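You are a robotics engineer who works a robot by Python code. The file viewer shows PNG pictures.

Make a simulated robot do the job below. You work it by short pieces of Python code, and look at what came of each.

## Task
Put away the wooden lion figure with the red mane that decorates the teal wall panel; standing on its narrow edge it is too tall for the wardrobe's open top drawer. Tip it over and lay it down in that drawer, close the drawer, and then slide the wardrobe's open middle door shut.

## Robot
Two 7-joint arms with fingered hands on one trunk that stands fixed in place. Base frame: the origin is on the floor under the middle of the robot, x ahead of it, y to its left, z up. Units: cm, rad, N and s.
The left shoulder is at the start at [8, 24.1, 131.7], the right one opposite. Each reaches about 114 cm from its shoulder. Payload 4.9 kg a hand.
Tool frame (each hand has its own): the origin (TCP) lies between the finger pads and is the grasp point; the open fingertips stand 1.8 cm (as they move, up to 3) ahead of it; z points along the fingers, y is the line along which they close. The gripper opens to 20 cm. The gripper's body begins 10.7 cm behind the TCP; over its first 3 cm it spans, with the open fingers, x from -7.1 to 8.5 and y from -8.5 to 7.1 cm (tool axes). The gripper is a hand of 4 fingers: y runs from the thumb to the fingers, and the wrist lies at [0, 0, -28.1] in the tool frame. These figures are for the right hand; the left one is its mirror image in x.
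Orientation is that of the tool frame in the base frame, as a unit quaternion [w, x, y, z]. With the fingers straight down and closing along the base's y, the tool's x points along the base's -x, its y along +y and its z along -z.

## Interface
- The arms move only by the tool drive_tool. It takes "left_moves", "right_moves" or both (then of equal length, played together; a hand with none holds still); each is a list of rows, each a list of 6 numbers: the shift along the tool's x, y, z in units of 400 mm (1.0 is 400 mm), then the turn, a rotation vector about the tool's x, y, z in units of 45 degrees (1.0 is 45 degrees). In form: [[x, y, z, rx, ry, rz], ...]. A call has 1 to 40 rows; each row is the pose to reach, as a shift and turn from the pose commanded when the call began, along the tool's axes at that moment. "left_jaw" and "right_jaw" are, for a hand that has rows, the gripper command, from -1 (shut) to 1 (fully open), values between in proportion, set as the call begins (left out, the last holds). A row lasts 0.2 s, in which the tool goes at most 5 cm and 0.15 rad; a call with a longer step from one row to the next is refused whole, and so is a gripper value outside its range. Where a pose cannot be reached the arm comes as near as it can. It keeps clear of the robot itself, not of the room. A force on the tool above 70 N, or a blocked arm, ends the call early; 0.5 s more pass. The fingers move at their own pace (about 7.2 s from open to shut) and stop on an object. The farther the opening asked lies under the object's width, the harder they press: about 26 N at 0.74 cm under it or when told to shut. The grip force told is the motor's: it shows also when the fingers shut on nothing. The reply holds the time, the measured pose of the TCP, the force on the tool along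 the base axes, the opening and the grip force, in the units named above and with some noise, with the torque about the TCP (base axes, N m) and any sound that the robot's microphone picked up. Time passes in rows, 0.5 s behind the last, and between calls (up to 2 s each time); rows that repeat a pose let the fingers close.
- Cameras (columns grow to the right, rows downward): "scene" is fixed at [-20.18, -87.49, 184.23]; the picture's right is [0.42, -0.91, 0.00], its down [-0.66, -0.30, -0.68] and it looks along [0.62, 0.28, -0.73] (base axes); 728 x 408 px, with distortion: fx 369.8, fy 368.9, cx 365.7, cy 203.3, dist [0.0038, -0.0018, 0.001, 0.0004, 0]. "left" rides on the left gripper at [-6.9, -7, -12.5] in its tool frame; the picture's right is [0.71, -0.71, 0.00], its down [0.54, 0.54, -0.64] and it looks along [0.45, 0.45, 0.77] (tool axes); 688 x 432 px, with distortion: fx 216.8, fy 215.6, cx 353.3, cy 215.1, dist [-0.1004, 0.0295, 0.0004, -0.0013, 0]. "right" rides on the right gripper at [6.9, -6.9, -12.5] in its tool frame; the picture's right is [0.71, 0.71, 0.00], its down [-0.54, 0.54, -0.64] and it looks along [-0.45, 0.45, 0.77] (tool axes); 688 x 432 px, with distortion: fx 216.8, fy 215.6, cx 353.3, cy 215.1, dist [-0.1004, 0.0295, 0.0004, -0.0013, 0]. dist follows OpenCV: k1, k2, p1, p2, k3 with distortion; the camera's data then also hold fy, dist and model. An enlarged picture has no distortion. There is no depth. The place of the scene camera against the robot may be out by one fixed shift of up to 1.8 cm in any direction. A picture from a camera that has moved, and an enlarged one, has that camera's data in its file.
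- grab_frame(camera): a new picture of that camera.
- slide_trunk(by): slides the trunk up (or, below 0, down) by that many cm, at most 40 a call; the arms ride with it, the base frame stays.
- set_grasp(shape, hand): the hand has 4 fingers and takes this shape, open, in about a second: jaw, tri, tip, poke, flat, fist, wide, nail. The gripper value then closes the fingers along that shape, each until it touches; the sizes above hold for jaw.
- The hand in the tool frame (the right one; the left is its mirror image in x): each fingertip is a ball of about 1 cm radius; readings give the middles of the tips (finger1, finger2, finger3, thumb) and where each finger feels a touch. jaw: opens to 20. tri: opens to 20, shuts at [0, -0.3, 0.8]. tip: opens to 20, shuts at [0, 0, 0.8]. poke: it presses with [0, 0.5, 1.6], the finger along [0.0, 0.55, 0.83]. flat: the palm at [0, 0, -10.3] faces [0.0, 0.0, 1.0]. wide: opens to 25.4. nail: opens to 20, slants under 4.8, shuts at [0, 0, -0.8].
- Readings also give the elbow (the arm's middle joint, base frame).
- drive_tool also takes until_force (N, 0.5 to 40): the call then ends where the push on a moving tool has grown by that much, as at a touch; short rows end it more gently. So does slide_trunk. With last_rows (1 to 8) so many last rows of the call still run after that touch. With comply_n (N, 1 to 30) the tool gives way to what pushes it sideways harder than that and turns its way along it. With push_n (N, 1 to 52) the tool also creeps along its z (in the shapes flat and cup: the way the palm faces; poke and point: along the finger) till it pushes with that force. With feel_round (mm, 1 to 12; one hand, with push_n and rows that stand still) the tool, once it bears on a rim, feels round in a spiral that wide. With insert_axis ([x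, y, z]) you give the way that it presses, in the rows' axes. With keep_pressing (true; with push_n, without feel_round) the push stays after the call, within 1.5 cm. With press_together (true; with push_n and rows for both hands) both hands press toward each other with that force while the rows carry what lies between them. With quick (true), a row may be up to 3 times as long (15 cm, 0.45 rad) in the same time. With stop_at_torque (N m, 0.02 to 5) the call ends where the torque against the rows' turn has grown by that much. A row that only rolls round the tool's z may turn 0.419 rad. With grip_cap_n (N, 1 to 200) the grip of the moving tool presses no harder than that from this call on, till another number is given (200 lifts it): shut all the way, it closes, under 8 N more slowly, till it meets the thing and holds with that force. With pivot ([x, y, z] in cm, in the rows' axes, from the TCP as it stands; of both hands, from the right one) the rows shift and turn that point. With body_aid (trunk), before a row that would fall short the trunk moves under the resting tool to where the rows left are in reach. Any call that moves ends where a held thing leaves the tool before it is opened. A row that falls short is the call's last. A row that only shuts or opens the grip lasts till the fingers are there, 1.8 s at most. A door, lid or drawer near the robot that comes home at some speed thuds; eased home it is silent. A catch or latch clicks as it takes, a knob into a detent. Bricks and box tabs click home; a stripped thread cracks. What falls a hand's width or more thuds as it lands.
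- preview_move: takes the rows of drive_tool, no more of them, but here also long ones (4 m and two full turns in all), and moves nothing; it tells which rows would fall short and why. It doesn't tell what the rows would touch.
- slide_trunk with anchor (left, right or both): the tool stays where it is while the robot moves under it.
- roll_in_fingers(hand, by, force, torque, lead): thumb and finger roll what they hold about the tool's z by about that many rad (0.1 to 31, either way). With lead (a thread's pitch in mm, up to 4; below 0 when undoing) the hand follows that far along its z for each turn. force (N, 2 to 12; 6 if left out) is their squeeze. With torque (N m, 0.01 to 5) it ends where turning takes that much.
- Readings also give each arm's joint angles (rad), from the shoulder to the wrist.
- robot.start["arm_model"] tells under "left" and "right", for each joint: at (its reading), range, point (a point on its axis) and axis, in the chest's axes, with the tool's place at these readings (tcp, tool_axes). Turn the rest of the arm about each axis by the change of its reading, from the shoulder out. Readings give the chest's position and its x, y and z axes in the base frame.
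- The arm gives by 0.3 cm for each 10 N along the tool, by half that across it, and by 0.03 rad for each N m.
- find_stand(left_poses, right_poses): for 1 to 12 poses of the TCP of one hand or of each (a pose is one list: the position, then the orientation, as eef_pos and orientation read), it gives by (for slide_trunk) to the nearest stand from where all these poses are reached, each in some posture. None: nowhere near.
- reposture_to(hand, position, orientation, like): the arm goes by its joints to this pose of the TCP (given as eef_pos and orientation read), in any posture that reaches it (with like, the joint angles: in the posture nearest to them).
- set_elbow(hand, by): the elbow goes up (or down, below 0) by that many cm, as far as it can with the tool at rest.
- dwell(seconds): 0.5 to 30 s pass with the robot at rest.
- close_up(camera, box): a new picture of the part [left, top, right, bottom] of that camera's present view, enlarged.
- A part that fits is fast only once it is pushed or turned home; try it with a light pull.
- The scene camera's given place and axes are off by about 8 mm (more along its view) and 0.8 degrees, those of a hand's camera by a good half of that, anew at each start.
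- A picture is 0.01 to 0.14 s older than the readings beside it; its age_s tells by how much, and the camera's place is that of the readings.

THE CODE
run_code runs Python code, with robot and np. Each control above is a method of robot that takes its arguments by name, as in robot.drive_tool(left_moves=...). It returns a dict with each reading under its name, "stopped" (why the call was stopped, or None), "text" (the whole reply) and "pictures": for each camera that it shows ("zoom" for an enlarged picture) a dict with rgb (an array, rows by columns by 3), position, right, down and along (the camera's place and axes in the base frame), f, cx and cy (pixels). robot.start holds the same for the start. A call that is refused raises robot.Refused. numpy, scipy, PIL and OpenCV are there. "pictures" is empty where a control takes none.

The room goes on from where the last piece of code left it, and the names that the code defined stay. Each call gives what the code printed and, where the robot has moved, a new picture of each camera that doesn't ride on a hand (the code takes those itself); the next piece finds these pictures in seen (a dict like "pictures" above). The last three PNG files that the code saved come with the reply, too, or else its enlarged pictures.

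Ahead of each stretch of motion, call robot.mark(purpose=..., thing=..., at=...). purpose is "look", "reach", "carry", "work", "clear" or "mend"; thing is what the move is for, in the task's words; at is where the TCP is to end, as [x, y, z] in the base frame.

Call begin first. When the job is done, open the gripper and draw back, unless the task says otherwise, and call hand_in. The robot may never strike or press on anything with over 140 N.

Request:
begin()

```text
The code runs in /workdir/runs/start0.
time: 0.0
left_eef_pos: [58.06, 9.23, 130.53]
left_orientation: [-0.002, 0.0, 1.0, 0.0]
left_force: [-0.2, -0.1, 0.0]
left_ft_torque: [-0.01, 0.03, 0.01]
left_grip_width: 19.99
left_grip_force: 0.1
left_shape: jaw
left_fingertips: [[-10.97, 0.03, 0.85], [0.02, 11.02, 0.81], [10.96, 0.01, 0.76], [-0.05, -11.03, 0.74]]
left_joint angles: [0.618, 1.805, -1.133, 1.855, -1.208, 1.908, -0.22]
left_elbow: [45.18, 45.96, 143.84]
right_eef_pos: [29.93, -54.29, 133.22]
right_orientation: [0.0, 0.0, 1.0, -0.001]
right_force: [-0.3, -0.5, -0.3]
right_ft_torque: [0.03, 0.0, -0.01]
right_grip_width: 20.0
right_grip_force: 0.0
right_shape: jaw
right_fingertips: [[10.95, -0.01, 0.81], [0.01, 10.88, 0.79], [-10.88, 0.03, 0.89], [0.06, -10.93, 0.8]]
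right_joint angles: [-0.206, 1.95, 0.991, 2.175, 0.922, 1.784, -0.583]
right_elbow: [48.57, -19.27, 150.31]
trunk travel left (down, up): [-33.5, 50.5]
chest position: [0.47, 0.02, 131.61]
chest axes: [[1.0, -0.0002, -0.0044], [0.0002, 1.0, 0.0002], [0.0044, -0.0002, 1.0]]
at 0 s; pictures: scene
```

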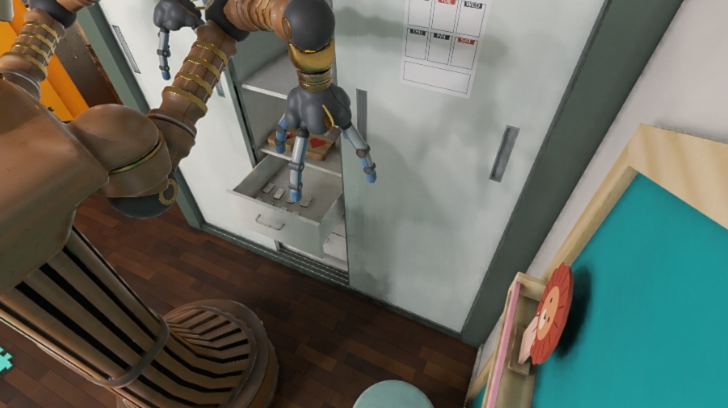

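```python
from PIL import Image
import json
print(robot.start.keys())
print(robot.start['arm_model'])
def save(p,name):
    Image.fromarray(np.asarray(p['rgb']).astype(np.uint8)).save(name)
for c in ['left','right']:
    r=robot.grab_frame(camera=c)
    print(r['text'])
    p=r['pictures'][c]
    print({k:v for k,v in p.items() if k!='rgb'})
    globals()['P0_'+c]=p
    save(p,c+'0.png')
S0=robot.start['pictures']['scene']
print({k:v for k,v in S0.items() if k!='rgb'})
r=robot.close_up(camera='scene',box=[0,0,728,408]); print(r['text']); p=r['pictures']['zoom']; print(p['rgb'].shape,{k:v for k,v in p.items() if k!='rgb'})
save(p,'sz.png')
```

```text
dict_keys(['stopped', 'text', 'time', 'left_eef_pos', 'left_orientation', 'left_force', 'left_ft_torque', 'left_grip_width', 'left_grip_force', 'left_shape', 'left_fingertips', 'left_joint angles', 'left_elbow', 'right_eef_pos', 'right_orientation', 'right_force', 'right_ft_torque', 'right_grip_width', 'right_grip_force', 'right_shape', 'right_fingertips', 'right_joint angles', 'right_elbow', 'trunk travel left (down, up)', 'chest position', 'chest axes', 'pictures', 'arm_model'])
{'left': {'at': [0.61767, 1.80502, -1.13202, 1.85459, -1.20707, 1.90834, -0.21921], 'range': [[-1.8675, 1.8675], [-1.15192, 2.16421], [-2.56563, 2.56563], [0.03491, 2.56563], [-2.86234, 2.86234], [-2.00713, 2.00713], [-3.00197, 3.00197]], 'point': [[7.37, 24.12, 11.07], [7.42, 24.12, 0.04], [18.04, 31.68, 3.2], [44.66, 46.02, 12.29], [51.0, 35.18, 18.11], [56.69, 9.32, 27.45], [56.74, 9.32, 20.45]], 'axis': [[-0.0044, 0.0002, 1.0], [0.5792, -0.8152, 0.0027], [-0.7919, -0.5634, -0.2355], [0.4212, -0.2248, -0.8787], [-0.2026, 0.921, -0.3328], [0.976, 0.2174, 0.0075], [-0.0077, 0.0001, 1.0]], 'slides': [False, False, False, False, False, False, False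], 'tcp': [56.9, 9.32, -0.62], 'tool_axes': [[-1.0, 0.0, -0.0077], [0.0, 1.0, -0.0001], [0.0077, -0.0001, -1.0]]}, 'right': {'at': [-0.20647, 1.94953, 0.99047, 2.1752, 0.92153, 1.7832, -0.58311], 'range': [[-1.8675, 1.8675], [-1.15192, 2.16421], [-2.56563, 2.56563], [0.03491, 2.56563], [-2.86234, 2.86234], [-2.00713, 2.00713], [-3.00197, 3.00197]], 'point': [[7.37, -24.07, 11.08], [7.42, -24.07, 0.05], [19.6, -21.51, 5.07], [47.89, -19.11, 18.88], [43.78, -31.26, 24.08], [28.63, -54.16, 29.88], [28.68, -54.17, 22.88]], 'axis': [[0.0044, -0.0002, -1.0], [0.205, -0.9788, 0.0011], [0.9078, 0.1905, 0.3737], [0.4185, -0.4734, -0.7751], [-0.5399, -0.8159, 0.2068], [0.8347, -0.5506, 0.007], [0.0081, -0.0004, -1.0]], 'slides': [False, False, False, False, False, False, False], 'tcp': [28.86, -54.17, 1.81], 'tool_axes': [[-1.0, 0.0, -0.0081], [0.0, 1.0, -0.0004], [0.0081, -0.0004, -1.0]]}}
taken
{'position': array([ 65.01,   2.35, 142.94]), 'right': array([-7.067e-01, -7.075e-01,  5.000e-04]), 'down': array([-0.5411,  0.541 ,  0.6438]), 'along': array([-0.4557,  0.4547, -0.7652]), 'f': 216.8, 'cx': 353.3, 'cy': 215.1, 'fy': 215.6, 'dist': array([-0.1004,  0.0295,  0.0004, -0.0013,  0.    ]), 'model': 'radial', 'age_s': 0.023}
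taken
{'position': array([ 23.11, -61.11, 145.53]), 'right': array([-0.7071,  0.7071,  0.0018]), 'down': array([0.543 , 0.5413, 0.6421]), 'along': array([ 0.4531,  0.455 , -0.7666]), 'f': 216.8, 'cx': 353.3, 'cy': 215.1, 'fy': 215.6, 'dist': array([-0.1004,  0.0295,  0.0004, -0.0013,  0.    ]), 'model': 'radial', 'age_s': 0.037}
{'position': array([-20.18, -87.49, 184.23]), 'right': array([ 0.4165, -0.9091,  0.    ]), 'down': array([-0.6643, -0.3043, -0.6828]), 'along': array([ 0.6207,  0.2844, -0.7307]), 'f': 369.8, 'cx': 365.7, 'cy': 203.3, 'fy': 368.9, 'dist': array([ 0.0038, -0.0018,  0.001 ,  0.0004,  0.    ]), 'model': 'radial', 'age_s': 0.055}
1.00 times; it has an f, cx and cy of its own
(409, 728, 3) {'position': array([-20.18, -87.49, 184.23]), 'right': array([ 0.4165, -0.9091,  0.    ]), 'down': array([-0.6643, -0.3043, -0.6828]), 'along': array([ 0.6207,  0.2844, -0.7307]), 'f': 369.6, 'cx': 366.1, 'cy': 204.0, 'age_s': 0.055}
at 0 s; pictures: left0.png, right0.png, sz.png
```

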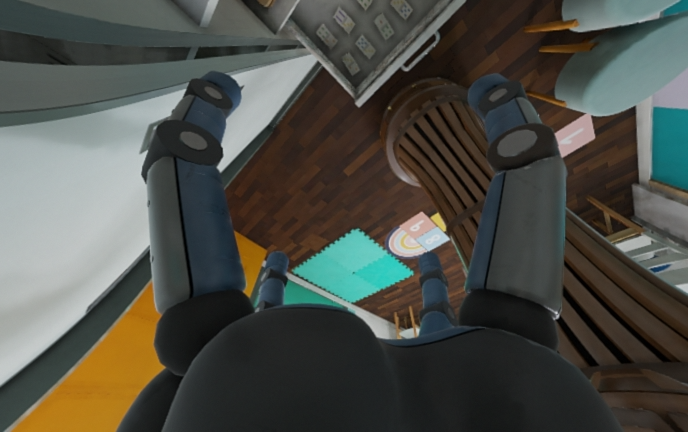

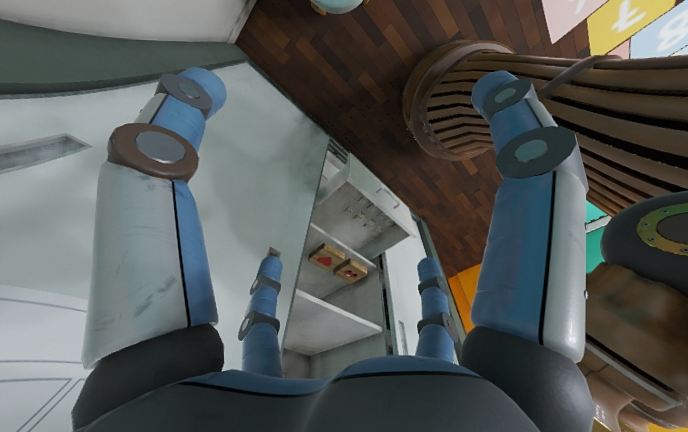

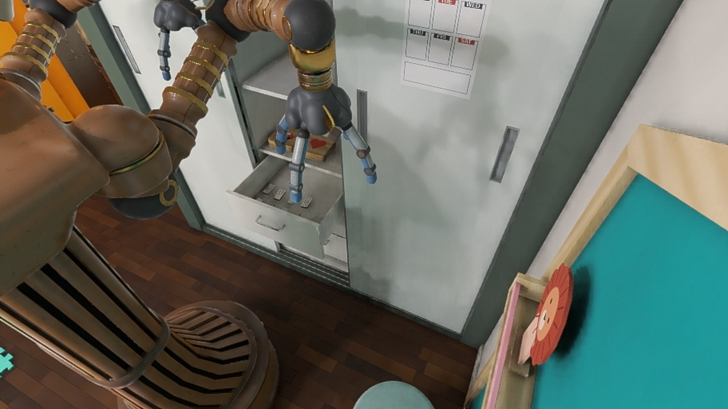

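```python
def zoom(cam,box,name):
    r=robot.close_up(camera=cam,box=box); p=r['pictures']['zoom']; save(p,name); print(name,r['text'],p['rgb'].shape,p['f'],p['cx'],p['cy']); return p
Zl=zoom('scene',[460,245,630,408],'zl.png')
Zd=zoom('scene',[210,110,380,290],'zd.png')
Zw=zoom('scene',[80,0,420,300],'zw.png')
```

```text
zl.png 2.51 times; it has an f, cx and cy of its own (409, 728, 3) 927.2 -84.4 -104.1
zd.png 2.27 times; it has an f, cx and cy of its own (409, 728, 3) 837.9 524.2 211.9
zw.png 1.36 times; it has an f, cx and cy of its own (409, 728, 3) 502.3 499.9 277.1
at 0 s; pictures: zl.png, zd.png, zw.png
```

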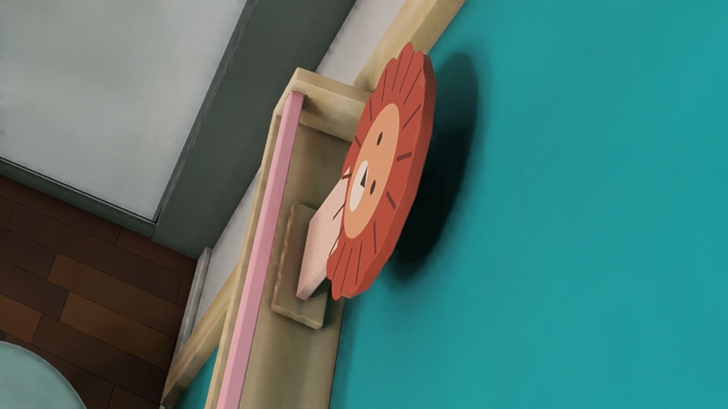

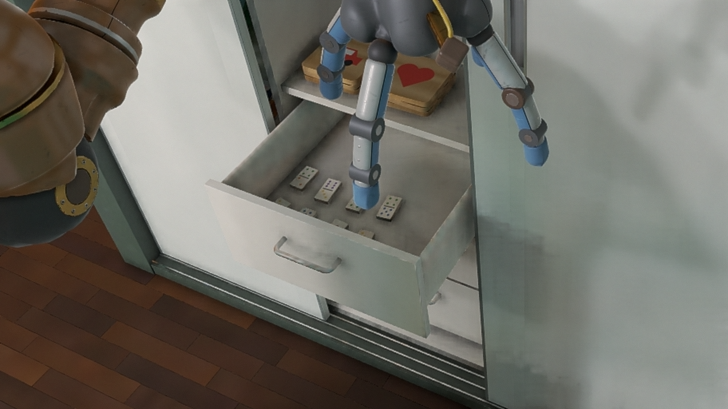

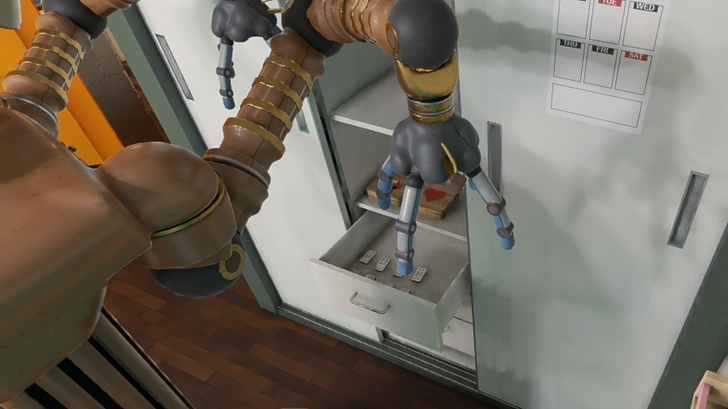

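```python
ZL1=zoom('left',[240,0,480,135],'a.png')
ZR1=zoom('right',[270,120,450,330],'b.png')
ZL2=zoom('left',[0,0,340,200],'c.png')
```

```text
a.png 2.62 times; it has an f, cx and cy of its own (433, 688, 3) 568.0 322.7 634.3
b.png 1.96 times; it has an f, cx and cy of its own (433, 688, 3) 425.7 329.2 195.4
c.png 1.94 times; it has an f, cx and cy of its own (433, 688, 3) 421.3 713.9 460.1
at 0 s; pictures: a.png, b.png, c.png
```

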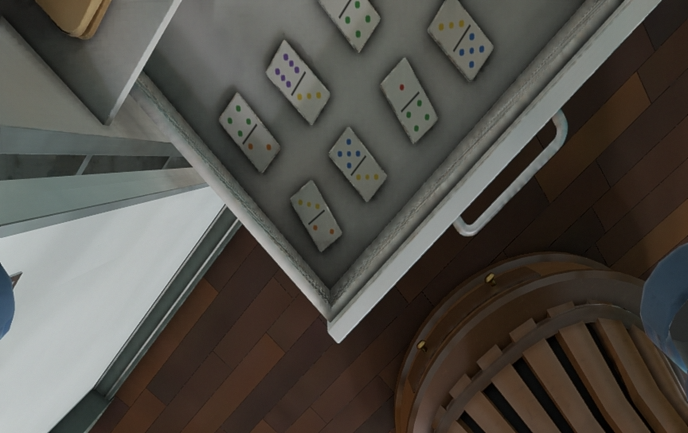

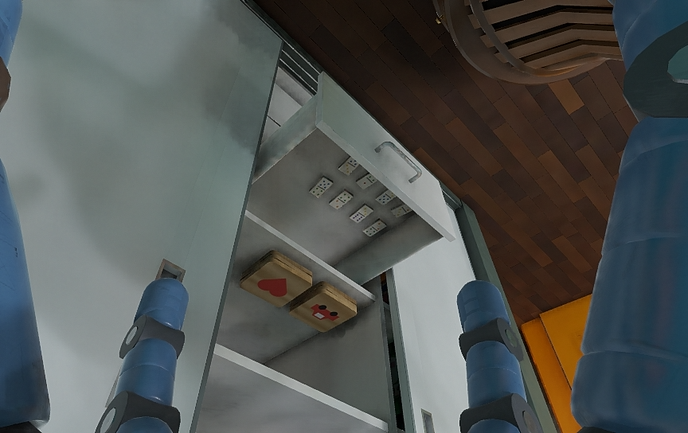

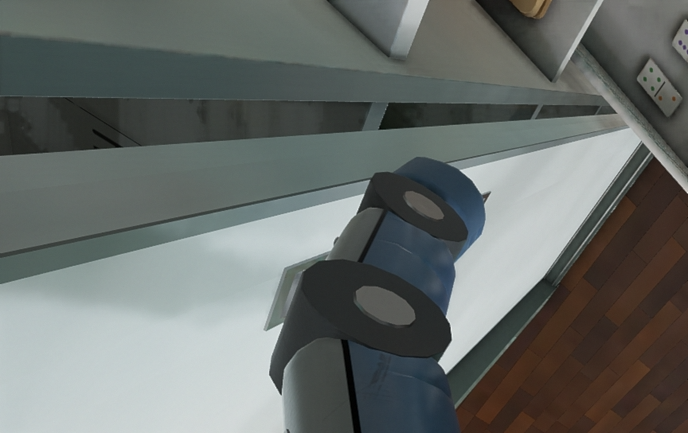

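```python
import cv2
from scipy.spatial.transform import Rotation as Rot
np.set_printoptions(precision=2,suppress=True,linewidth=150)
def ray(p,u,v):
    if 'dist' in p and p.get('dist') is not None:
        K=np.array([[p['f'],0,p['cx']],[0,p.get('fy',p['f']),p['cy']],[0,0,1]])
        x,y=cv2.undistortPointsIter(np.array([[[u,v]]],float),K,np.array(p['dist'],float),None,None,(3,100,1e-9))[0,0]
    else: x=(u-p['cx'])/p['f']; y=(v-p['cy'])/p.get('fy',p['f'])
    d=np.array(p['right'])*x+np.array(p['down'])*y+np.array(p['along'])
    return np.array(p['position'],float),d/np.linalg.norm(d)
def proj(p,X):
    X=np.atleast_2d(X)-np.array(p['position'])
    c=np.stack([X@np.array(p[k]) for k in ('right','down','along')],1)
    K=np.array([[p['f'],0,p['cx']],[0,p.get('fy',p['f']),p['cy']],[0,0,1]])
    d=np.array(p['dist'],float) if p.get('dist') is not None else np.zeros(5)
    return cv2.projectPoints(c,np.zeros(3),np.zeros(3),K,d)[0][:,0]
def tri(*obs):
    A=np.zeros((3,3));b=np.zeros(3);rs=[]
    for p,u,v in obs:
        o,d=ray(p,u,v);M=np.eye(3)-np.outer(d,d);A+=M;b+=M@o;rs.append((o,M))
    X=np.linalg.solve(A,b)
    return X,np.array([np.linalg.norm(M@(X-o)) for o,M in rs])
def hit(p,u,v,ax,val):
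    o,d=ray(p,u,v);return o+d*(val-o[ax])/d[ax]
print('front top left',tri((Zd,206,183),(ZL1,339,343),(ZR1,454,238)))
print('front top right',tri((Zd,417,262),(ZR1,322,121)))
print('front bot right',tri((Zd,425,338),(ZR1,323,72)))
print('domino1',tri((Zd,304,178),(ZL1,249,132),(ZR1,375,228)))
print('domino2',tri((Zd,328,190),(ZL1,298,82),(ZR1,362,213)))
print('domino4',tri((Zd,390,208),(ZR1,321,187)))
print('handle L',tri((Zd,276,251),(ZL1,466,232),(ZR1,420,172)))
print('handle R',tri((Zd,329,271),(ZL1,564,132),(ZR1,386,143)))
print('shelf left',tri((Zd,283,87),(ZL1,105,122),(ZR1,374,298)))
for u,v in [(153,272),(486,405)]: print('floor',hit(Zd,u,v,2,0))
for u,v in [(196,230),(348,288),(462,340),(478,348)]: print('floor',hit(S0,u,v,2,0))
```

```text
front top left (array([53.48, 11.22, 75.45]), array([0.99, 1.04, 0.59]))
front top right (array([ 50.44, -35.85,  80.86]), array([0.38, 0.38]))
front bot right (array([ 51.45, -34.68,  57.49]), array([0.17, 0.17]))
domino1 (array([72.43,  5.95, 61.88]), array([0.97, 0.71, 0.45]))
domino2 (array([71.39, -0.58, 61.83]), array([1.11, 0.74, 0.58]))
domino4 (array([ 67.29, -19.57,  70.01]), array([0.17, 0.17]))
handle L (array([50.04, -4.84, 67.77]), array([0.99, 0.76, 0.52]))
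handle R (array([ 50.05, -16.49,  68.08]), array([0.85, 0.88, 0.37]))
shelf left (array([80.58, 13.28, 77.16]), array([1.14, 1.03, 0.48]))
floor [71.63 69.72  0.  ]
floor [ 72.89 -34.44   0.  ]
floor [69.99 73.01  0.  ]
floor [ 72.91 -33.9    0.  ]
floor [ 70.39 -99.56   0.  ]
floor [  69.73 -107.82    0.  ]
at 0 s; pictures: none, as the robot has not moved
```

```python
Zl1=zoom('scene',[495,255,595,325],'a.png')
Zl2=zoom('scene',[480,315,580,385],'b.png')
Zl3=zoom('scene',[330,100,728,408],'c.png')
for y in (-98,-100,-102,-104,-106):
    print(y,'top',hit(Zl,425,150,1,y),'far',hit(Zl,411,43,1,y),'near',hit(Zl,340,298,1,y),'foot near',hit(Zl,297,296,1,y),'foot far',hit(Zl,311,220,1,y))
```

```text
a.png 5.83 times; it has an f, cx and cy of its own (409, 728, 3) 2156.6 -679.2 -301.0
b.png 5.84 times; it has an f, cx and cy of its own (409, 728, 3) 2159.2 -592.8 -651.5
c.png 1.33 times; it has an f, cx and cy of its own (409, 728, 3) 490.2 239.9 137.3
-98 top [  3.33 -98.   151.91] far [ 10.89 -98.   148.9 ] near [  0.68 -98.   143.3 ] foot near [  3.87 -98.   135.44] foot far [  8.2  -98.   135.63]
-100 top [   7.8  -100.    145.76] far [  16.8  -100.    142.18] near [   4.65 -100.    135.51] foot near [   8.44 -100.    126.15] foot far [  13.6  -100.    126.39]
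-102 top [  12.27 -102.    139.61] far [  22.71 -102.    135.46] near [   8.61 -102.    127.73] foot near [  13.02 -102.    116.87] foot far [  19.   -102.    117.14]
-104 top [  16.74 -104.    133.46] far [  28.62 -104.    128.73] near [  12.58 -104.    119.94] foot near [  17.6  -104.    107.58] foot far [  24.4  -104.    107.89]
-106 top [  21.22 -106.    127.31] far [  34.54 -106.    122.01] near [  16.55 -106.    112.15] foot near [  22.17 -106.     98.3 ] foot far [  29.8  -106.     98.64]
at 0 s; pictures: a.png, b.png, c.png
```

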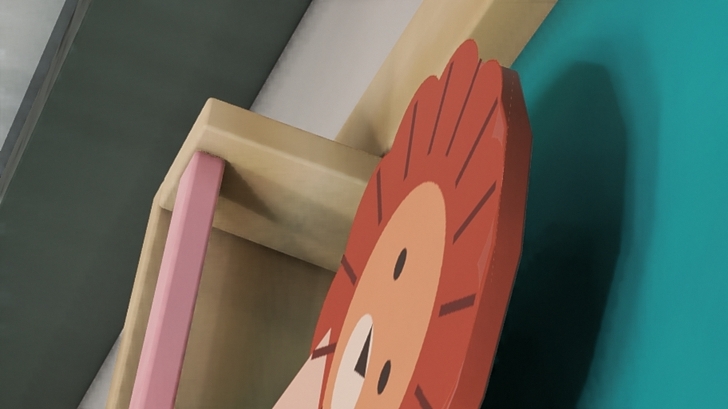

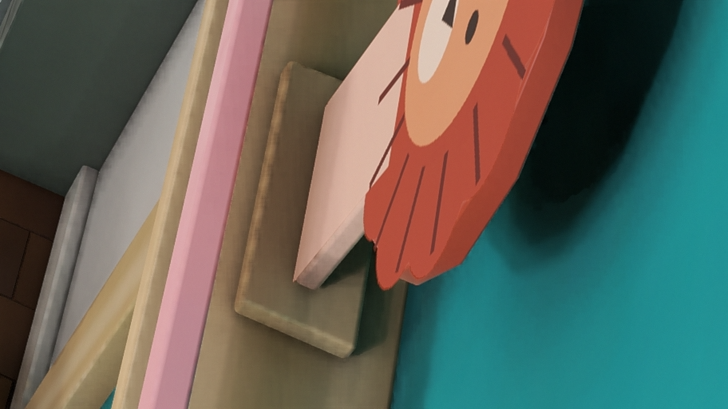

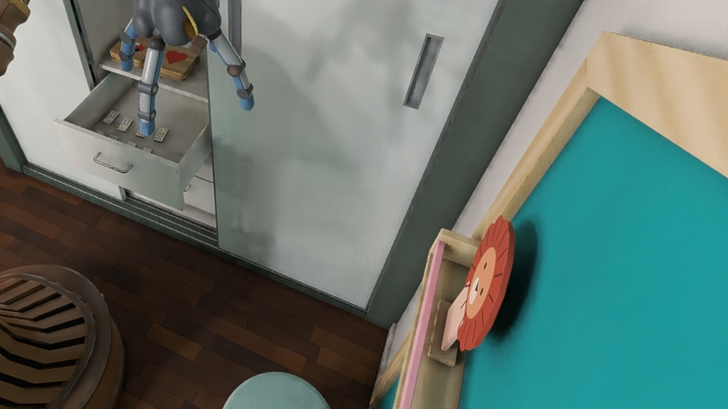

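```python
Zt1=zoom('scene',[180,200,300,268],'a.png')
Zt2=zoom('scene',[290,240,490,352],'b.png')
Zt3=zoom('scene',[90,0,290,150],'c.png')
```

```text
a.png 5.99 times; it has an f, cx and cy of its own (409, 728, 3) 2215.4 1116.5 20.2
b.png 3.64 times; it has an f, cx and cy of its own (409, 728, 3) 1347.3 275.5 -133.7
c.png 2.71 times; it has an f, cx and cy of its own (409, 728, 3) 1003.7 840.9 553.6
at 0 s; pictures: a.png, b.png, c.png
```

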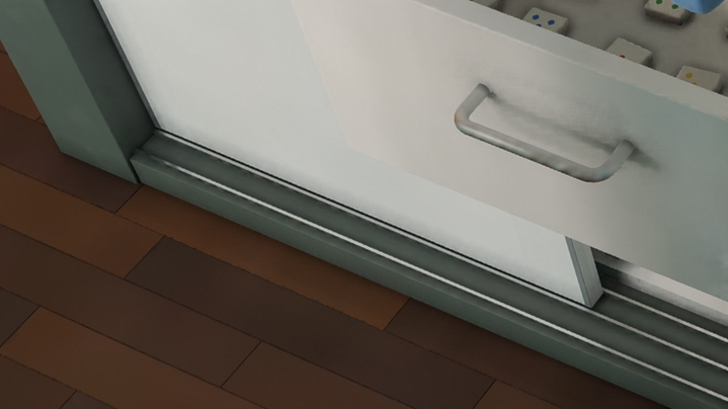

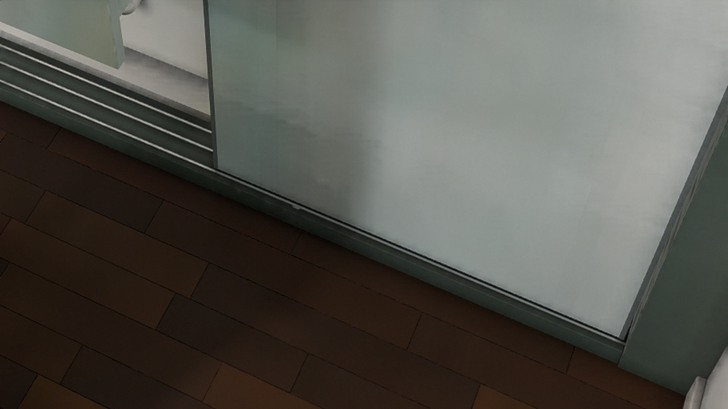

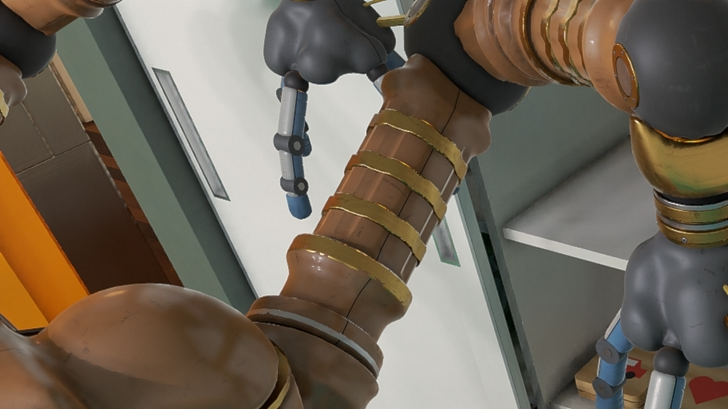

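```python
from PIL import ImageDraw
def Rq(q): return Rot.from_quat([q[1],q[2],q[3],q[0]]).as_matrix()
def qR(R): q=Rot.from_matrix(R).as_quat(); return [q[3],q[0],q[1],q[2]]
def tips(st,h): return np.array(st[h+'_eef_pos'])+np.array(st[h+'_fingertips'])@Rq(st[h+'_orientation']).T
def draw(p,pts,name,lines=(),sc=1):
    im=Image.fromarray(np.asarray(p['rgb']).astype(np.uint8))
    if sc!=1: im=im.resize((int(im.width*sc),int(im.height*sc)),Image.LANCZOS)
    d=ImageDraw.Draw(im)
    if len(pts):
        for u,v in (proj(p,np.array(pts,float))+.5)*sc-.5:
            d.line([u-4,v,u+4,v],fill=(255,255,0)); d.line([u,v-4,u,v+4],fill=(255,255,0))
    for L in lines:
        d.line([tuple(x) for x in (proj(p,np.array(L,float))+.5)*sc-.5],fill=(255,0,255))
    im.save(name)
st=robot.start
T=np.vstack([tips(st,'right'),tips(st,'left')]);print(T)
Za=zoom('scene',[265,140,385,208],'a.png');draw(Za,T,'a.png');print(proj(Za,T))
Zb=zoom('scene',[130,30,250,98],'b.png');draw(Zb,T,'b.png');print(proj(Zb,T))
Zc=zoom('scene',[222,150,352,262],'c.png')
```

```text
[[ 18.98 -54.3  132.41]
 [ 29.92 -43.41 132.41]
 [ 40.81 -54.26 132.33]
 [ 29.87 -65.22 132.44]
 [ 69.03   9.26 129.64]
 [ 58.04  20.25 129.72]
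 [ 47.1    9.24 129.81]
 [ 58.11  -1.8  129.79]]
a.png 5.99 times; it has an f, cx and cy of its own (409, 728, 3) 2215.4 607.9 380.6
[[ 179.07  358.  ]
 [  85.85   73.14]
 [ 482.99  -14.23]
 [ 625.61  243.29]
 [-308.75 -547.3 ]
 [-608.85 -504.01]
 [-609.54 -370.63]
 [-282.14 -423.28]]
b.png 5.98 times; it has an f, cx and cy of its own (409, 728, 3) 2212.7 1415.6 1040.5
[[ 987.29 1017.93]
 [ 894.18  733.42]
 [1290.84  646.15]
 [1433.29  903.35]
 [ 500.07  113.73]
 [ 200.33  156.96]
 [ 199.64  290.19]
 [ 526.65  237.6 ]]
c.png 3.64 times; it has an f, cx and cy of its own (409, 728, 3) 1345.8 650.4 194.7
at 0 s; pictures: a.png, b.png, c.png
```

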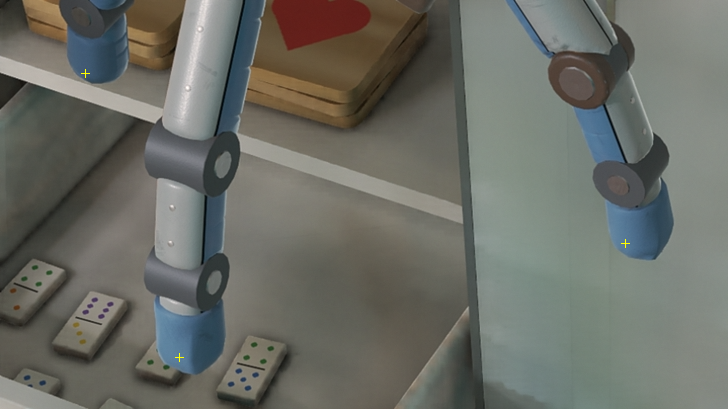

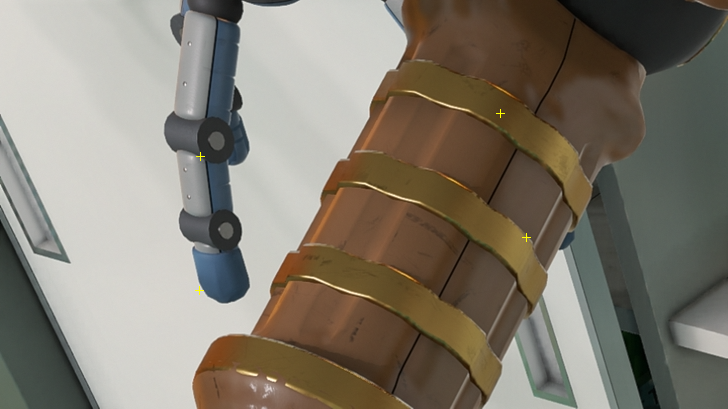

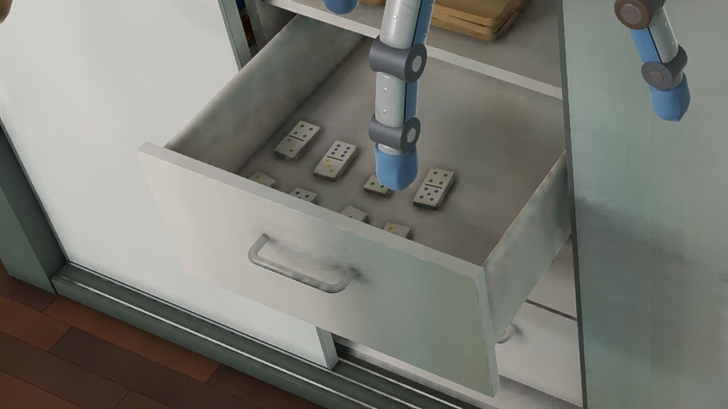

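```python
from scipy.optimize import least_squares
CAL={'scene':np.zeros(6),'left':np.zeros(6),'right':np.zeros(6)}
def cor(p,c,d=None):
    d=CAL[c] if d is None else d
    R=np.stack([p['right'],p['down'],p['along']],1); q=dict(p)
    R2=R@Rot.from_rotvec(d[:3]).as_matrix()
    q['right'],q['down'],q['along']=R2.T; q['position']=np.array(p['position'])+R@d[3:]
    return q
V={};PT={};OBS=[]
def pt(name,spec,init=None):
    # spec: 3 entries, number (fixed), str (shared var) or None (own)
    s=[]
    for i,e in enumerate(spec):
        if e is None: e=name+'.'+'xyz'[i]
        if isinstance(e,str) and e not in V: V[e]=init[i]
        s.append(e)
    PT[name]=s
def ob(name,c,p,u,v,sig=1.5): OBS.append((name,c,p,u,v,sig))
def X(name,VV=None):
    VV=VV or V
    return np.array([VV[e] if isinstance(e,str) else e for e in PT[name]],float)
def solve(verbose=True):
    ks=list(V);cs=list(CAL)
    sg={'scene':[.009]*3+[1.1]*3,'left':[.005]*3+[.35]*3,'right':[.005]*3+[.35]*3}
    def f(x):
        VV=dict(zip(ks,x[18:]));r=[]
        for n,c,p,u,v,s in OBS:
            i=cs.index(c); r+=list((proj(cor(p,c,x[6*i:6*i+6]),X(n,VV))[0]-[u,v])/s)
        for i,c in enumerate(cs): r+=list(x[6*i:6*i+6]/sg[c])
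        r+=list((x[18:]-x0[18:])/200)
        return np.array(r)
    x0=np.concatenate([CAL[c] for c in cs]+[[V[k] for k in ks]])
    s=least_squares(f,x0,loss='soft_l1',f_scale=2,x_scale='jac')
    sd=np.sqrt(np.diag(np.linalg.inv(s.jac.T@s.jac)))
    for i,c in enumerate(cs): CAL[c]=s.x[6*i:6*i+6]; print(c,np.degrees(CAL[c][:3]),CAL[c][3:])
    V.update(zip(ks,s.x[18:])); SD=dict(zip(ks,sd[18:]))
    if verbose:
        for n in PT:
            print(n,X(n),'sd',np.array([SD[e] if isinstance(e,str) else 0 for e in PT[n]]),'res',np.array([np.hypot(*s.fun[2*i:2*i+2])*o[5] for i,o in enumerate(OBS) if o[0]==n]))
for n,i,p,u,v in [('rf1',0,Za,190,346),('rf2',1,Za,99,59),('rth',3,Za,642,233),('lf3',6,Zb,225,283)]:
    pt(n,list(T[i])); ob(n,'scene',p,u,v,4)
pt('ftl',['xf',None,'zt'],[53,11,76]); ob('ftl','scene',Zc,137,150);ob('ftl','left',ZL1,339,343);ob('ftl','right',ZR1,454,238)
pt('ftr',['xf2','yr','zt'],[53,-35,76]); ob('ftr','scene',Zc,474,277);ob('ftr','right',ZR1,322,121)
pt('fbr',['xf2','yr',None],[53,-35,57]); ob('fbr','scene',Zc,494,398);ob('fbr','right',ZR1,323,72)
pt('d1',[None,None,'zd'],[72,6,62]); ob('d1','scene',Zc,298,139);ob('d1','left',ZL1,249,132);ob('d1','right',ZR1,375,229)
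pt('d2',[None,None,'zd'],[72,0,62]); ob('d2','scene',Zc,335,159);ob('d2','left',ZL1,298,82);ob('d2','right',ZR1,362,214)
pt('d4',[None,None,'zd'],[72,-15,62]); ob('d4','scene',Zc,433.5,187);ob('d4','right',ZR1,321,188)
pt('d3',[None,None,'zd'],[72,-8,62]); ob('d3','left',ZL1,346,9,2);ob('d3','right',ZR1,341,201)
pt('shl',[None,None,None],[80,13,77]); ob('shl','scene',Zd,283,87);ob('shl','left',ZL1,105,122);ob('shl','right',ZR1,374,298)
solve()
```

```text
scene [-0.07 -0.6  -0.16] [0.33 0.28 0.15]
left [ 0.05 -0.04  0.01] [-0.03 -0.12 -0.08]
right [-0.2   0.23 -0.07] [ 0.15  0.18 -0.07]
rf1 [ 18.98 -54.3  132.41] sd [0 0 0] res [2.09]
rf2 [ 29.92 -43.41 132.41] sd [0 0 0] res [3.18]
rth [ 29.87 -65.22 132.44] sd [0 0 0] res [2.76]
lf3 [ 47.1    9.24 129.81] sd [0 0 0] res [2.76]
ftl [52.97 11.92 75.31] sd [0.36 0.46 0.6 ] res [0.21 0.28 1.23]
ftr [ 52.86 -32.56  75.31] sd [0.41 0.32 0.6 ] res [0.38 0.56]
fbr [ 52.86 -32.56  53.23] sd [0.41 0.32 0.91] res [0.54 0.4 ]
d1 [72.1   6.37 62.28] sd [0.47 0.48 0.77] res [0.37 0.4  1.11]
d2 [71.05 -0.09 62.28] sd [0.46 0.44 0.77] res [0.4  0.47 0.95]
d4 [ 72.1  -13.98  62.28] sd [0.52 0.43 0.77] res [0.11 0.21]
d3 [71.31 -7.08 62.28] sd [0.48 0.42 0.77] res [0.55 1.29]
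shl [79.96 13.78 77.5 ] sd [0.5  0.51 0.79] res [0.95 0.42 0.89]
at 0 s; pictures: none, as the robot has not moved
```

```python
def ortho(p,c,O,U,W,nu,nv,s=10):
    p=cor(p,c);O=np.array(O,float);U=np.array(U,float);W=np.array(W,float)
    a,b=np.meshgrid(np.arange(int(nu*s))/s,np.arange(int(nv*s))/s)
    P=O+a.reshape(-1,1)*U+b.reshape(-1,1)*W
    m=proj(p,P).reshape(a.shape+(2,)).astype(np.float32)
    im=Image.fromarray(cv2.remap(np.asarray(p['rgb']).astype(np.uint8),m[...,0],m[...,1],cv2.INTER_CUBIC))
    d=ImageDraw.Draw(im,'RGBA')
    for k in range(0,int(nu),5): d.line([k*s,0,k*s,im.height],fill=(255,255,0,70)); d.text((k*s+2,0),'%g'%((O+k*U)@np.abs(U)),fill=(255,255,0))
    for k in range(0,int(nv),5): d.line([0,k*s,im.width,k*s],fill=(255,255,0,70)); d.text((0,k*s+2),'%g'%((O+k*W)@np.abs(W)),fill=(255,255,0))
    return im
ortho(Zc,'scene',[100,20,61.8],[0,-1,0],[-1,0,0],60,55).save('a.png')
ortho(ZL1,'left',[100,20,61.8],[0,-1,0],[-1,0,0],60,55).save('b.png')
ortho(ZR1,'right',[100,20,61.8],[0,-1,0],[-1,0,0],60,55).save('c.png')
c=lambda p:cor(p,'scene')
print('floor',hit(c(Zt1),60,152,2,0),hit(c(Zt1),138,184,2,0),hit(c(Zt1),660,408,2,0),hit(c(Zt2),618,364,2,0),hit(c(Zl),152,240,2,0),hit(c(Zl),196,260,2,0),hit(c(Zl),160,404,2,0))
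print('wall/wardrobe',hit(c(Zl2),98,170,0,70),hit(c(Zl2),198,0,0,70),hit(c(Zl1),312,0,0,70),hit(c(Zl3),583,0,0,70))
print('door',hit(c(Zt2),214,168,0,72),hit(c(Zt2),624,340,0,72),hit(c(Zt1),590,308,0,75.5),hit(c(Zt1),157,128,0,75.5))
```

```text
floor [69.14 81.17  0.  ] [69.25 70.43  0.  ] [68.99  4.44  0.  ] [ 69.18 -97.19   0.  ] [ 68.92 -97.4    0.  ] [  68.66 -106.37    0.  ] [  40.3  -106.68    0.  ]
wall/wardrobe [  70.   -108.25    4.53] [  70.   -108.48   35.58] [  70.   -108.6    79.82] [  70.   -108.67  139.25]
door [ 72.   -33.05   1.91] [ 72.   -96.94   1.74] [75.5  16.83  1.11] [75.5  72.82  1.33]
at 0 s; pictures: a.png, b.png, c.png
```

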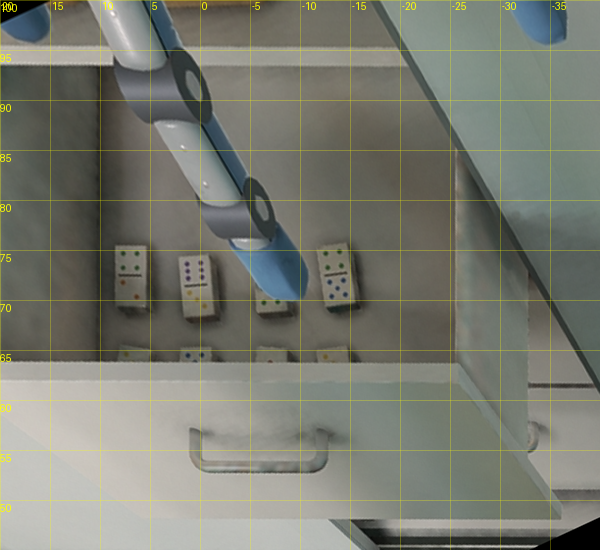

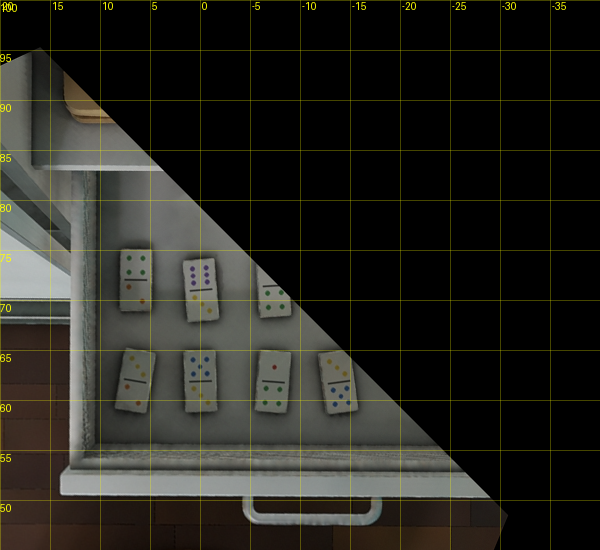

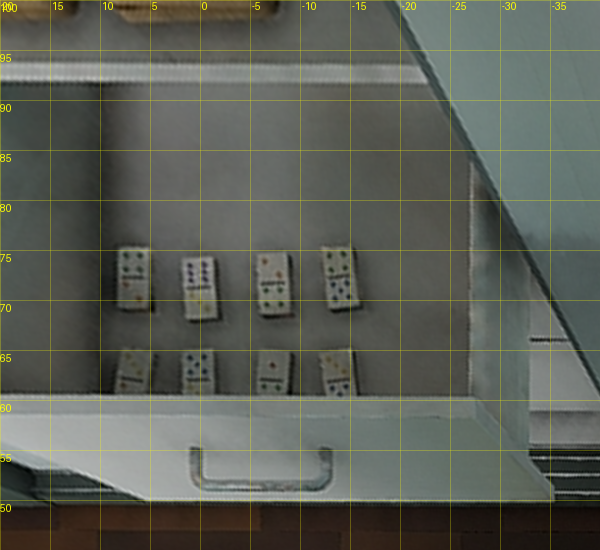

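```python
for yp in (-106.5,-107.3,-108):
    a=hit(c(Zl2),405,290,1,yp);b=hit(c(Zl2),393,400,1,yp);z=(a[2]+b[2])/2
    print('panel',yp,a,b)
    print(' foot bottom',hit(c(Zl2),235,312,2,z),hit(c(Zl2),346,358,2,z))
    print(' foot top',hit(c(Zl2),244,303,2,z+1.2),hit(c(Zl2),355,346,2,z+1.2),hit(c(Zl2),293,62,2,z+1.2))
    f=[hit(c(Zl2),u,v,2,z+1.2) for u,v in [(294,281),(314,290),(326,108)]];print(' body',f)
    yl=f[0][1]
    print(' head',hit(c(Zl),420,150,1,yl),hit(c(Zl),411,43,1,yl),hit(c(Zl),335,298,1,yl))
    if yp==-107.3: YL=yl
Zl4=zoom('scene',[490,255,600,385],'a.png')
ortho(Zl4,'scene',[45,YL,145],[-1,0,0],[0,0,-1],45,50,s=14).save('b.png')
```

```text
panel -106.5 [  17.55 -106.5   109.51] [  13.55 -106.5   110.04]
 foot bottom [  14.3  -101.45  109.77] [  14.36 -105.    109.77]
 foot top [  14.16 -101.44  110.97] [  14.31 -104.92  110.97] [  23.24 -101.47  110.97]
 body [array([  15.56, -102.8 ,  110.97]), array([  15.55, -103.44,  110.97]), array([  22.02, -102.8 ,  110.97])]
 head [  14.99 -102.8   135.22] [  26.04 -102.8   131.14] [  11.08 -102.8   122.08]
panel -107.3 [  19.16 -107.3   106.32] [  15.   -107.3   106.87]
 foot bottom [  15.78 -102.03  106.6 ] [  15.84 -105.73  106.6 ]
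 foot top [  15.65 -102.03  107.8 ] [  15.81 -105.67  107.8 ] [  25.13 -102.07  107.8 ]
 body [array([  17.12, -103.45,  107.8 ]), array([  17.1 , -104.12,  107.8 ]), array([  23.86, -103.45,  107.8 ])]
 head [  16.52 -103.45  133.1 ] [  28.05 -103.45  128.84] [  12.44 -103.45  119.38]
panel -108 [  20.57 -108.    103.53] [  16.26 -108.    104.1 ]
 foot bottom [  17.07 -102.54  103.81] [  17.13 -106.38  103.81]
 foot top [  16.96 -102.55  105.01] [  17.12 -106.32  105.01] [  26.79 -102.59  105.01]
 body [array([  18.48, -104.02,  105.01]), array([  18.46, -104.71,  105.01]), array([  25.46, -104.02,  105.01])]
 head [  17.86 -104.02  131.24] [  29.81 -104.02  126.82] [  13.63 -104.02  117.03]
a.png 3.14 times; it has an f, cx and cy of its own (409, 728, 3) 1162.7 -198.4 -162.3
at 0 s; pictures: a.png, b.png
```

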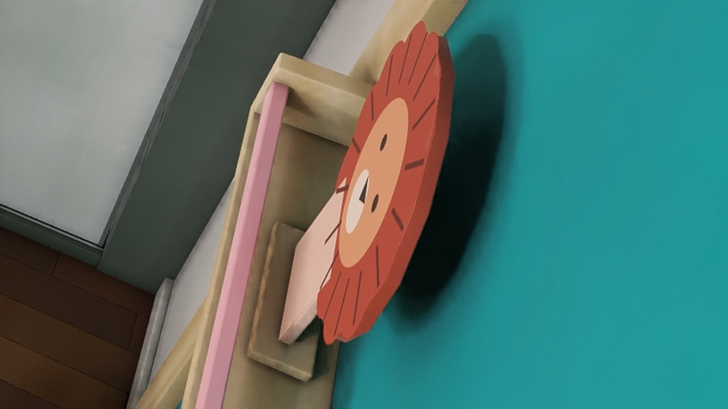

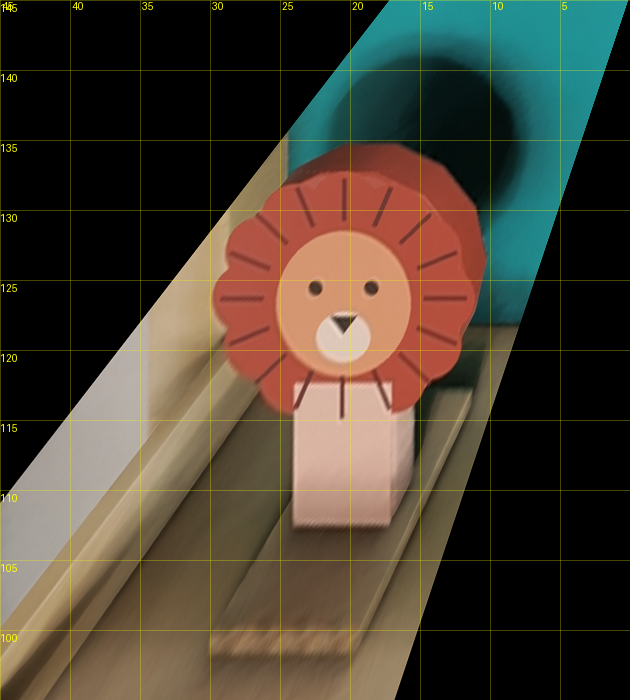

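```python
# thumb joints in its plane
for u,v in [(590,68),(631,172),(642,233)]: print('thumb',hit(c(Za),u,v,0,29.9)-np.array(st['right_eef_pos']))
for u,v in [(193,158),(187,276),(190,346)]: print('f1',hit(c(Za),u,v,1,-54.3)-np.array(st['right_eef_pos']))
cr=lambda p:cor(p,'right')
print(tri((c(Za),590,68),(cr(P0_right),153,156))[0]-st['right_eef_pos'],tri((c(Za),631,172),(cr(P0_right),185,98))[0]-st['right_eef_pos'])
print(tri((c(Za),193,158),(cr(P0_right),538,156))[0]-st['right_eef_pos'],tri((c(Za),187,276),(cr(P0_right),509,98))[0]-st['right_eef_pos'])
# ledge
e=hit(c(Zl1),335,272,2,106.6);print('side foot',e)
print('side top',hit(c(Zl1),207,127,0,e[0]),hit(c(Zl1),370,180,0,e[0]),'rail',hit(c(Zl1),200,152,0,e[0]),hit(c(Zl1),224,160,0,e[0]),hit(c(Zl1),180,180,0,e[0]))
def frame(z,cam):
    # right hand: tool z and the direction of the camera (x-y)/sqrt2
    z=np.array(z,float);z/=np.linalg.norm(z);cam=np.array(cam,float);cam-=z*(cam@z);cam/=np.linalg.norm(cam)
    o=np.cross(z,cam) # (x+y)/sqrt2
    return np.stack([(cam+o)/2**.5,(o-cam)/2**.5,z],1)
Rg=frame([0,-1,0],[0,0,1]);RE=frame([0,0,-1],[0,1,0]);RD=frame([0,0,-1],[0,-1,0])
print(Rg,np.linalg.det(Rg))
print(robot.find_stand(right_poses=[[20.5,-103.5,123.6]+qR(Rg),[20.5,-82,126]+qR(Rg),[67.5,-11,63.5]+qR(RE),[67.5,-19,63.5]+qR(RD)])['text'])
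from scipy.spatial.transform import Slerp
from scipy.interpolate import CubicSpline
CMD={h:(np.array(st[h+'_eef_pos'],float),Rq(st[h+'_orientation'])) for h in ('left','right')}
def rows(h,poses):
    p0,R0=CMD[h]
    return [list(R0.T@(np.array(p)-p0)/40)+list(Rot.from_matrix(R0.T@R).as_rotvec()/(np.pi/4)) for p,R in poses]
def path(h,wps,v=4.0,w=0.12,n=None,ease=True,smooth=0,start=None):
    P=[(start or CMD[h])]+[(np.array(p,float),R) for p,R in wps]
    d=[max(np.linalg.norm(P[i+1][0]-P[i][0])/v,Rot.from_matrix(P[i][1].T@P[i+1][1]).magnitude()/w,1e-3) for i in range(len(P)-1)]
    t=np.concatenate([[0],np.cumsum(d)]);L=t[-1]
    N=n or int(np.ceil(L))+(2 if ease else 0)
    wt=np.ones(N)
    if ease and N>=4: wt[0]=wt[-1]=.33;wt[1]=wt[-2]=.67
    s=np.minimum(np.cumsum(wt)/wt.sum()*L,L)
    sl=Slerp(t,Rot.from_matrix([R for p,R in P]));pp=np.array([p for p,R in P])
    out=[]
    for si in s:
        k=min(smooth,si,L-si);ss=np.clip(si+np.linspace(-k,k,9),0,L)
        out.append((np.array([np.interp(ss,t,pp[:,j]).mean() for j in range(3)]),sl(ss).mean().as_matrix()))
    return out
pa=path('right',[([20.5,-80,127],Rg)])
print(len(pa));print(robot.preview_move(right_moves=rows('right',pa)))
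```

```text
thumb [-0.03 -9.14  5.67]
thumb [ -0.03 -10.6    1.77]
thumb [ -0.03 -11.01  -0.82]
f1 [-9.15 -0.01  5.76]
f1 [-10.51  -0.01   1.93]
f1 [-11.05  -0.01  -0.75]
[-0.29 -9.31  6.04] [ -0.23 -10.7    2.  ]
[-9.32 -0.15  5.95] [-10.67  -0.23   2.07]
side foot [  33.83 -105.89  106.6 ]
side top [ 33.83 -99.26 112.67] [  33.83 -105.08  112.96] rail [ 33.83 -99.48 111.02] [  33.83 -100.36  111.06] [ 33.83 -99.33 108.83]
[[-0.71 -0.71  0.  ]
 [ 0.    0.   -1.  ]
 [ 0.71 -0.71  0.  ]] 0.9999999999999999
by: -10.0
17
{'stopped': None, 'text': 'right hand would fall short: row 11, 12, 13, 14, 15, 16, 17 (row 11: joint 4 at its end (1 is at the shoulder); short by 0.3 cm and 0.017 rad; the last pose is in reach with the trunk moved by 10.0 cm; with body_aid the robot looks for a place from which the rows are in reach)\nright fingertips at the last pose, as now bent (base frame): [[12.8, -80.7, 134.7], [12.8, -80.7, 119.3], [28.2, -80.7, 119.3], [28.2, -80.7, 134.8]]', 'right hand would fall short': 'row 11, 12, 13, 14, 15, 16, 17 (row 11: joint 4 at its end (1 is at the shoulder); short by 0.3 cm and 0.017 rad; the last pose is in reach with the trunk moved by 10.0 cm; with body_aid the robot looks for a place from which the rows are in reach)', 'right fingertips at the last pose, as now bent (base frame)': [[12.8, -80.7, 134.7], [12.8, -80.7, 119.3], [28.2, -80.7, 119.3], [28.2, -80.7, 134.8]], 'pictures': {}}
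at 0 s; pictures: scene
```

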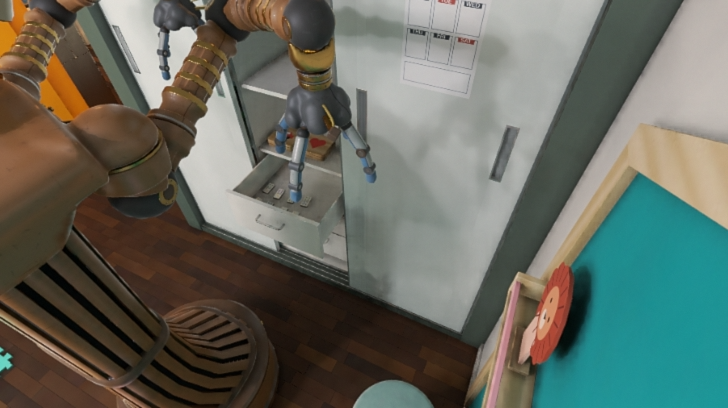

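```python
def slerp(A,B,t): return Slerp([0,1],Rot.from_matrix([A,B]))(t).as_matrix()
R0=CMD['right'][1]
pa=path('right',[([26,-74,129],slerp(R0,Rg,.5)),([20.5,-92,124],Rg)],smooth=3)
print(len(pa));print(robot.preview_move(right_moves=rows('right',pa))['text'])
for nm,mid,fin in [('E',frame([0,0,-1],[1,0,0]),RE),('D',RD,RD)]:
    w=[pa[8],pa[-1],([20.5,-103.5,123.6],Rg),([20.5,-103.5,132],Rg),([22,-92,132],Rg),([32,-68,112],frame([0,0,-1],[.5,-1,0])),([45,-45,100],mid),([58,-18,90],fin),([67.5,-11,85],fin),([67.5,-11,63.5],fin)]
    print(nm,robot.preview_move(right_moves=rows('right',w))['text'])
AM=robot.start['arm_model']
def fk(h,q,chest=(0.47,0.02,131.61)):
    m=AM[h];R=np.eye(3);t=np.zeros(3);pts=[]
    for i in range(7):
        p=np.array(m['point'][i]);pts.append(R@p+t)
        Ri=Rot.from_rotvec(np.array(m['axis'][i])*(q[i]-m['at'][i])).as_matrix()
        t=t+R@(p-Ri@p);R=R@Ri
    C=np.array(st['chest axes']).T
    return C@(R@np.array(m['tcp'])+t)+chest,C@R@np.array(m['tool_axes']).T,np.array(pts)@C.T+chest
print(fk('right',st['right_joint angles']))
```

```text
17
every row is in reach
right fingertips at the last pose, as now bent (base frame): [[12.8, -92.7, 131.7], [12.8, -92.7, 116.2], [28.2, -92.7, 116.2], [28.2, -92.7, 131.7]]
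E right hand would fall short: row 9, 10 (row 9: the arm would meet the other arm; short by 9.1 cm and 0.0 rad; another posture of the arm reaches the last pose; with body_aid the robot looks for a place from which the rows are in reach)
right fingertips at the last pose, as now bent (base frame): [[75.2, -3.1, 62.8], [75.2, -18.5, 62.8], [59.8, -18.5, 62.8], [59.7, -3.0, 62.8]]
D every row is in reach
right fingertips at the last pose, as now bent (base frame): [[59.8, -18.5, 62.8], [59.8, -3.1, 62.8], [75.2, -3.1, 62.8], [75.3, -18.6, 62.8]]
(array([ 29.35, -54.16, 133.28]), array([[-1.,  0.,  0.],
       [ 0.,  1.,  0.],
       [-0.,  0., -1.]]), array([[  7.88, -24.05, 142.65],
       [  7.89, -24.05, 131.62],
       [ 20.09, -21.5 , 136.6 ],
       [ 48.43, -19.13, 150.29],
       [ 44.34, -31.28, 155.5 ],
       [ 29.21, -54.18, 161.35],
       [ 29.24, -54.18, 154.35]]))
at 0 s; pictures: scene
```

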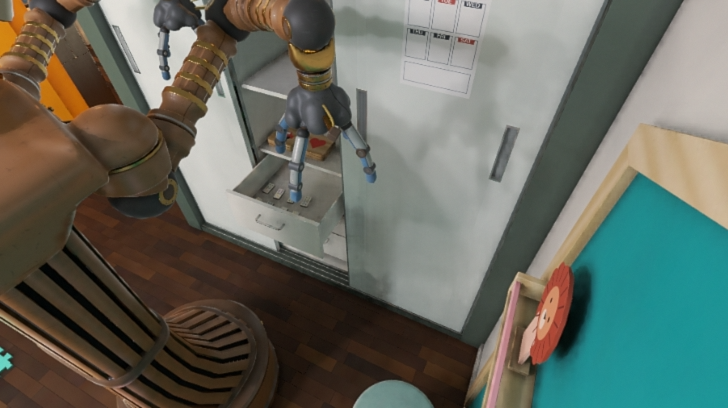

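```python
LAST=dict(st)
def go(right=None,left=None,show=True,**kw):
    global LAST
    a={}
    if right is not None: a['right_moves']=rows('right',right)
    if left is not None: a['left_moves']=rows('left',left)
    r=robot.drive_tool(**a,**kw);LAST=r
    for h,ps in (('right',right),('left',left)):
        if ps is not None:
            if r['stopped'] or any(k in kw for k in ('push_n','comply_n')): CMD[h]=(np.array(r[h+'_eef_pos'],float),Rq(r[h+'_orientation']))
            else: CMD[h]=(np.array(ps[-1][0],float),ps[-1][1])
    if show: print(r['text'])
    return r
def snap(cn,name):
    p=robot.grab_frame(camera=cn)['pictures'][cn];save(p,name);return p
robot.mark(purpose='reach',thing='wooden lion figure',at=[20.5,-103.5,123.6])
r=go(right=pa)
P1=snap('right','a.png')
```

```text
time: 5.1
left_eef_pos: [58.04, 9.14, 130.63]
left_orientation: [-0.002, 0.0, 1.0, 0.0]
left_force: [0.4, -0.8, -1.1]
left_ft_torque: [-0.02, 0.05, 0.01]
left_grip_width: 19.99
left_grip_force: 0.1
left_shape: jaw
left_fingertips: [[-10.97, 0.03, 0.85], [0.02, 11.02, 0.81], [10.96, 0.01, 0.76], [-0.05, -11.03, 0.74]]
left_joint angles: [0.616, 1.805, -1.134, 1.85, -1.208, 1.909, -0.223]
left_elbow: [45.18, 45.96, 143.84]
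right_eef_pos: [20.57, -92.17, 123.85]
right_orientation: [-0.271, -0.272, 0.654, -0.652]
right_force: [-0.4, -0.1, 0.0]
right_ft_torque: [0.01, -0.02, -0.03]
right_grip_width: 20.0
right_grip_force: 0.0
right_shape: jaw
right_fingertips: [[10.95, -0.01, 0.81], [-0.05, 10.92, 0.82], [-10.88, 0.03, 0.89], [0.06, -10.93, 0.8]]
right_joint angles: [0.564, 0.422, 0.815, 2.314, 2.871, 0.99, -0.942]
right_elbow: [23.7, -37.82, 92.21]
right joints allow a turn about the tool's z of: [3.84, -2.269]
trunk travel left (down, up): [-33.5, 50.5]
chest position: [0.49, -0.19, 131.7]
chest axes: [[1.0, -0.0001, -0.0034], [0.0001, 1.0, 0.0011], [0.0034, -0.0011, 1.0]]
at 5 s; pictures: scene, a.png
```

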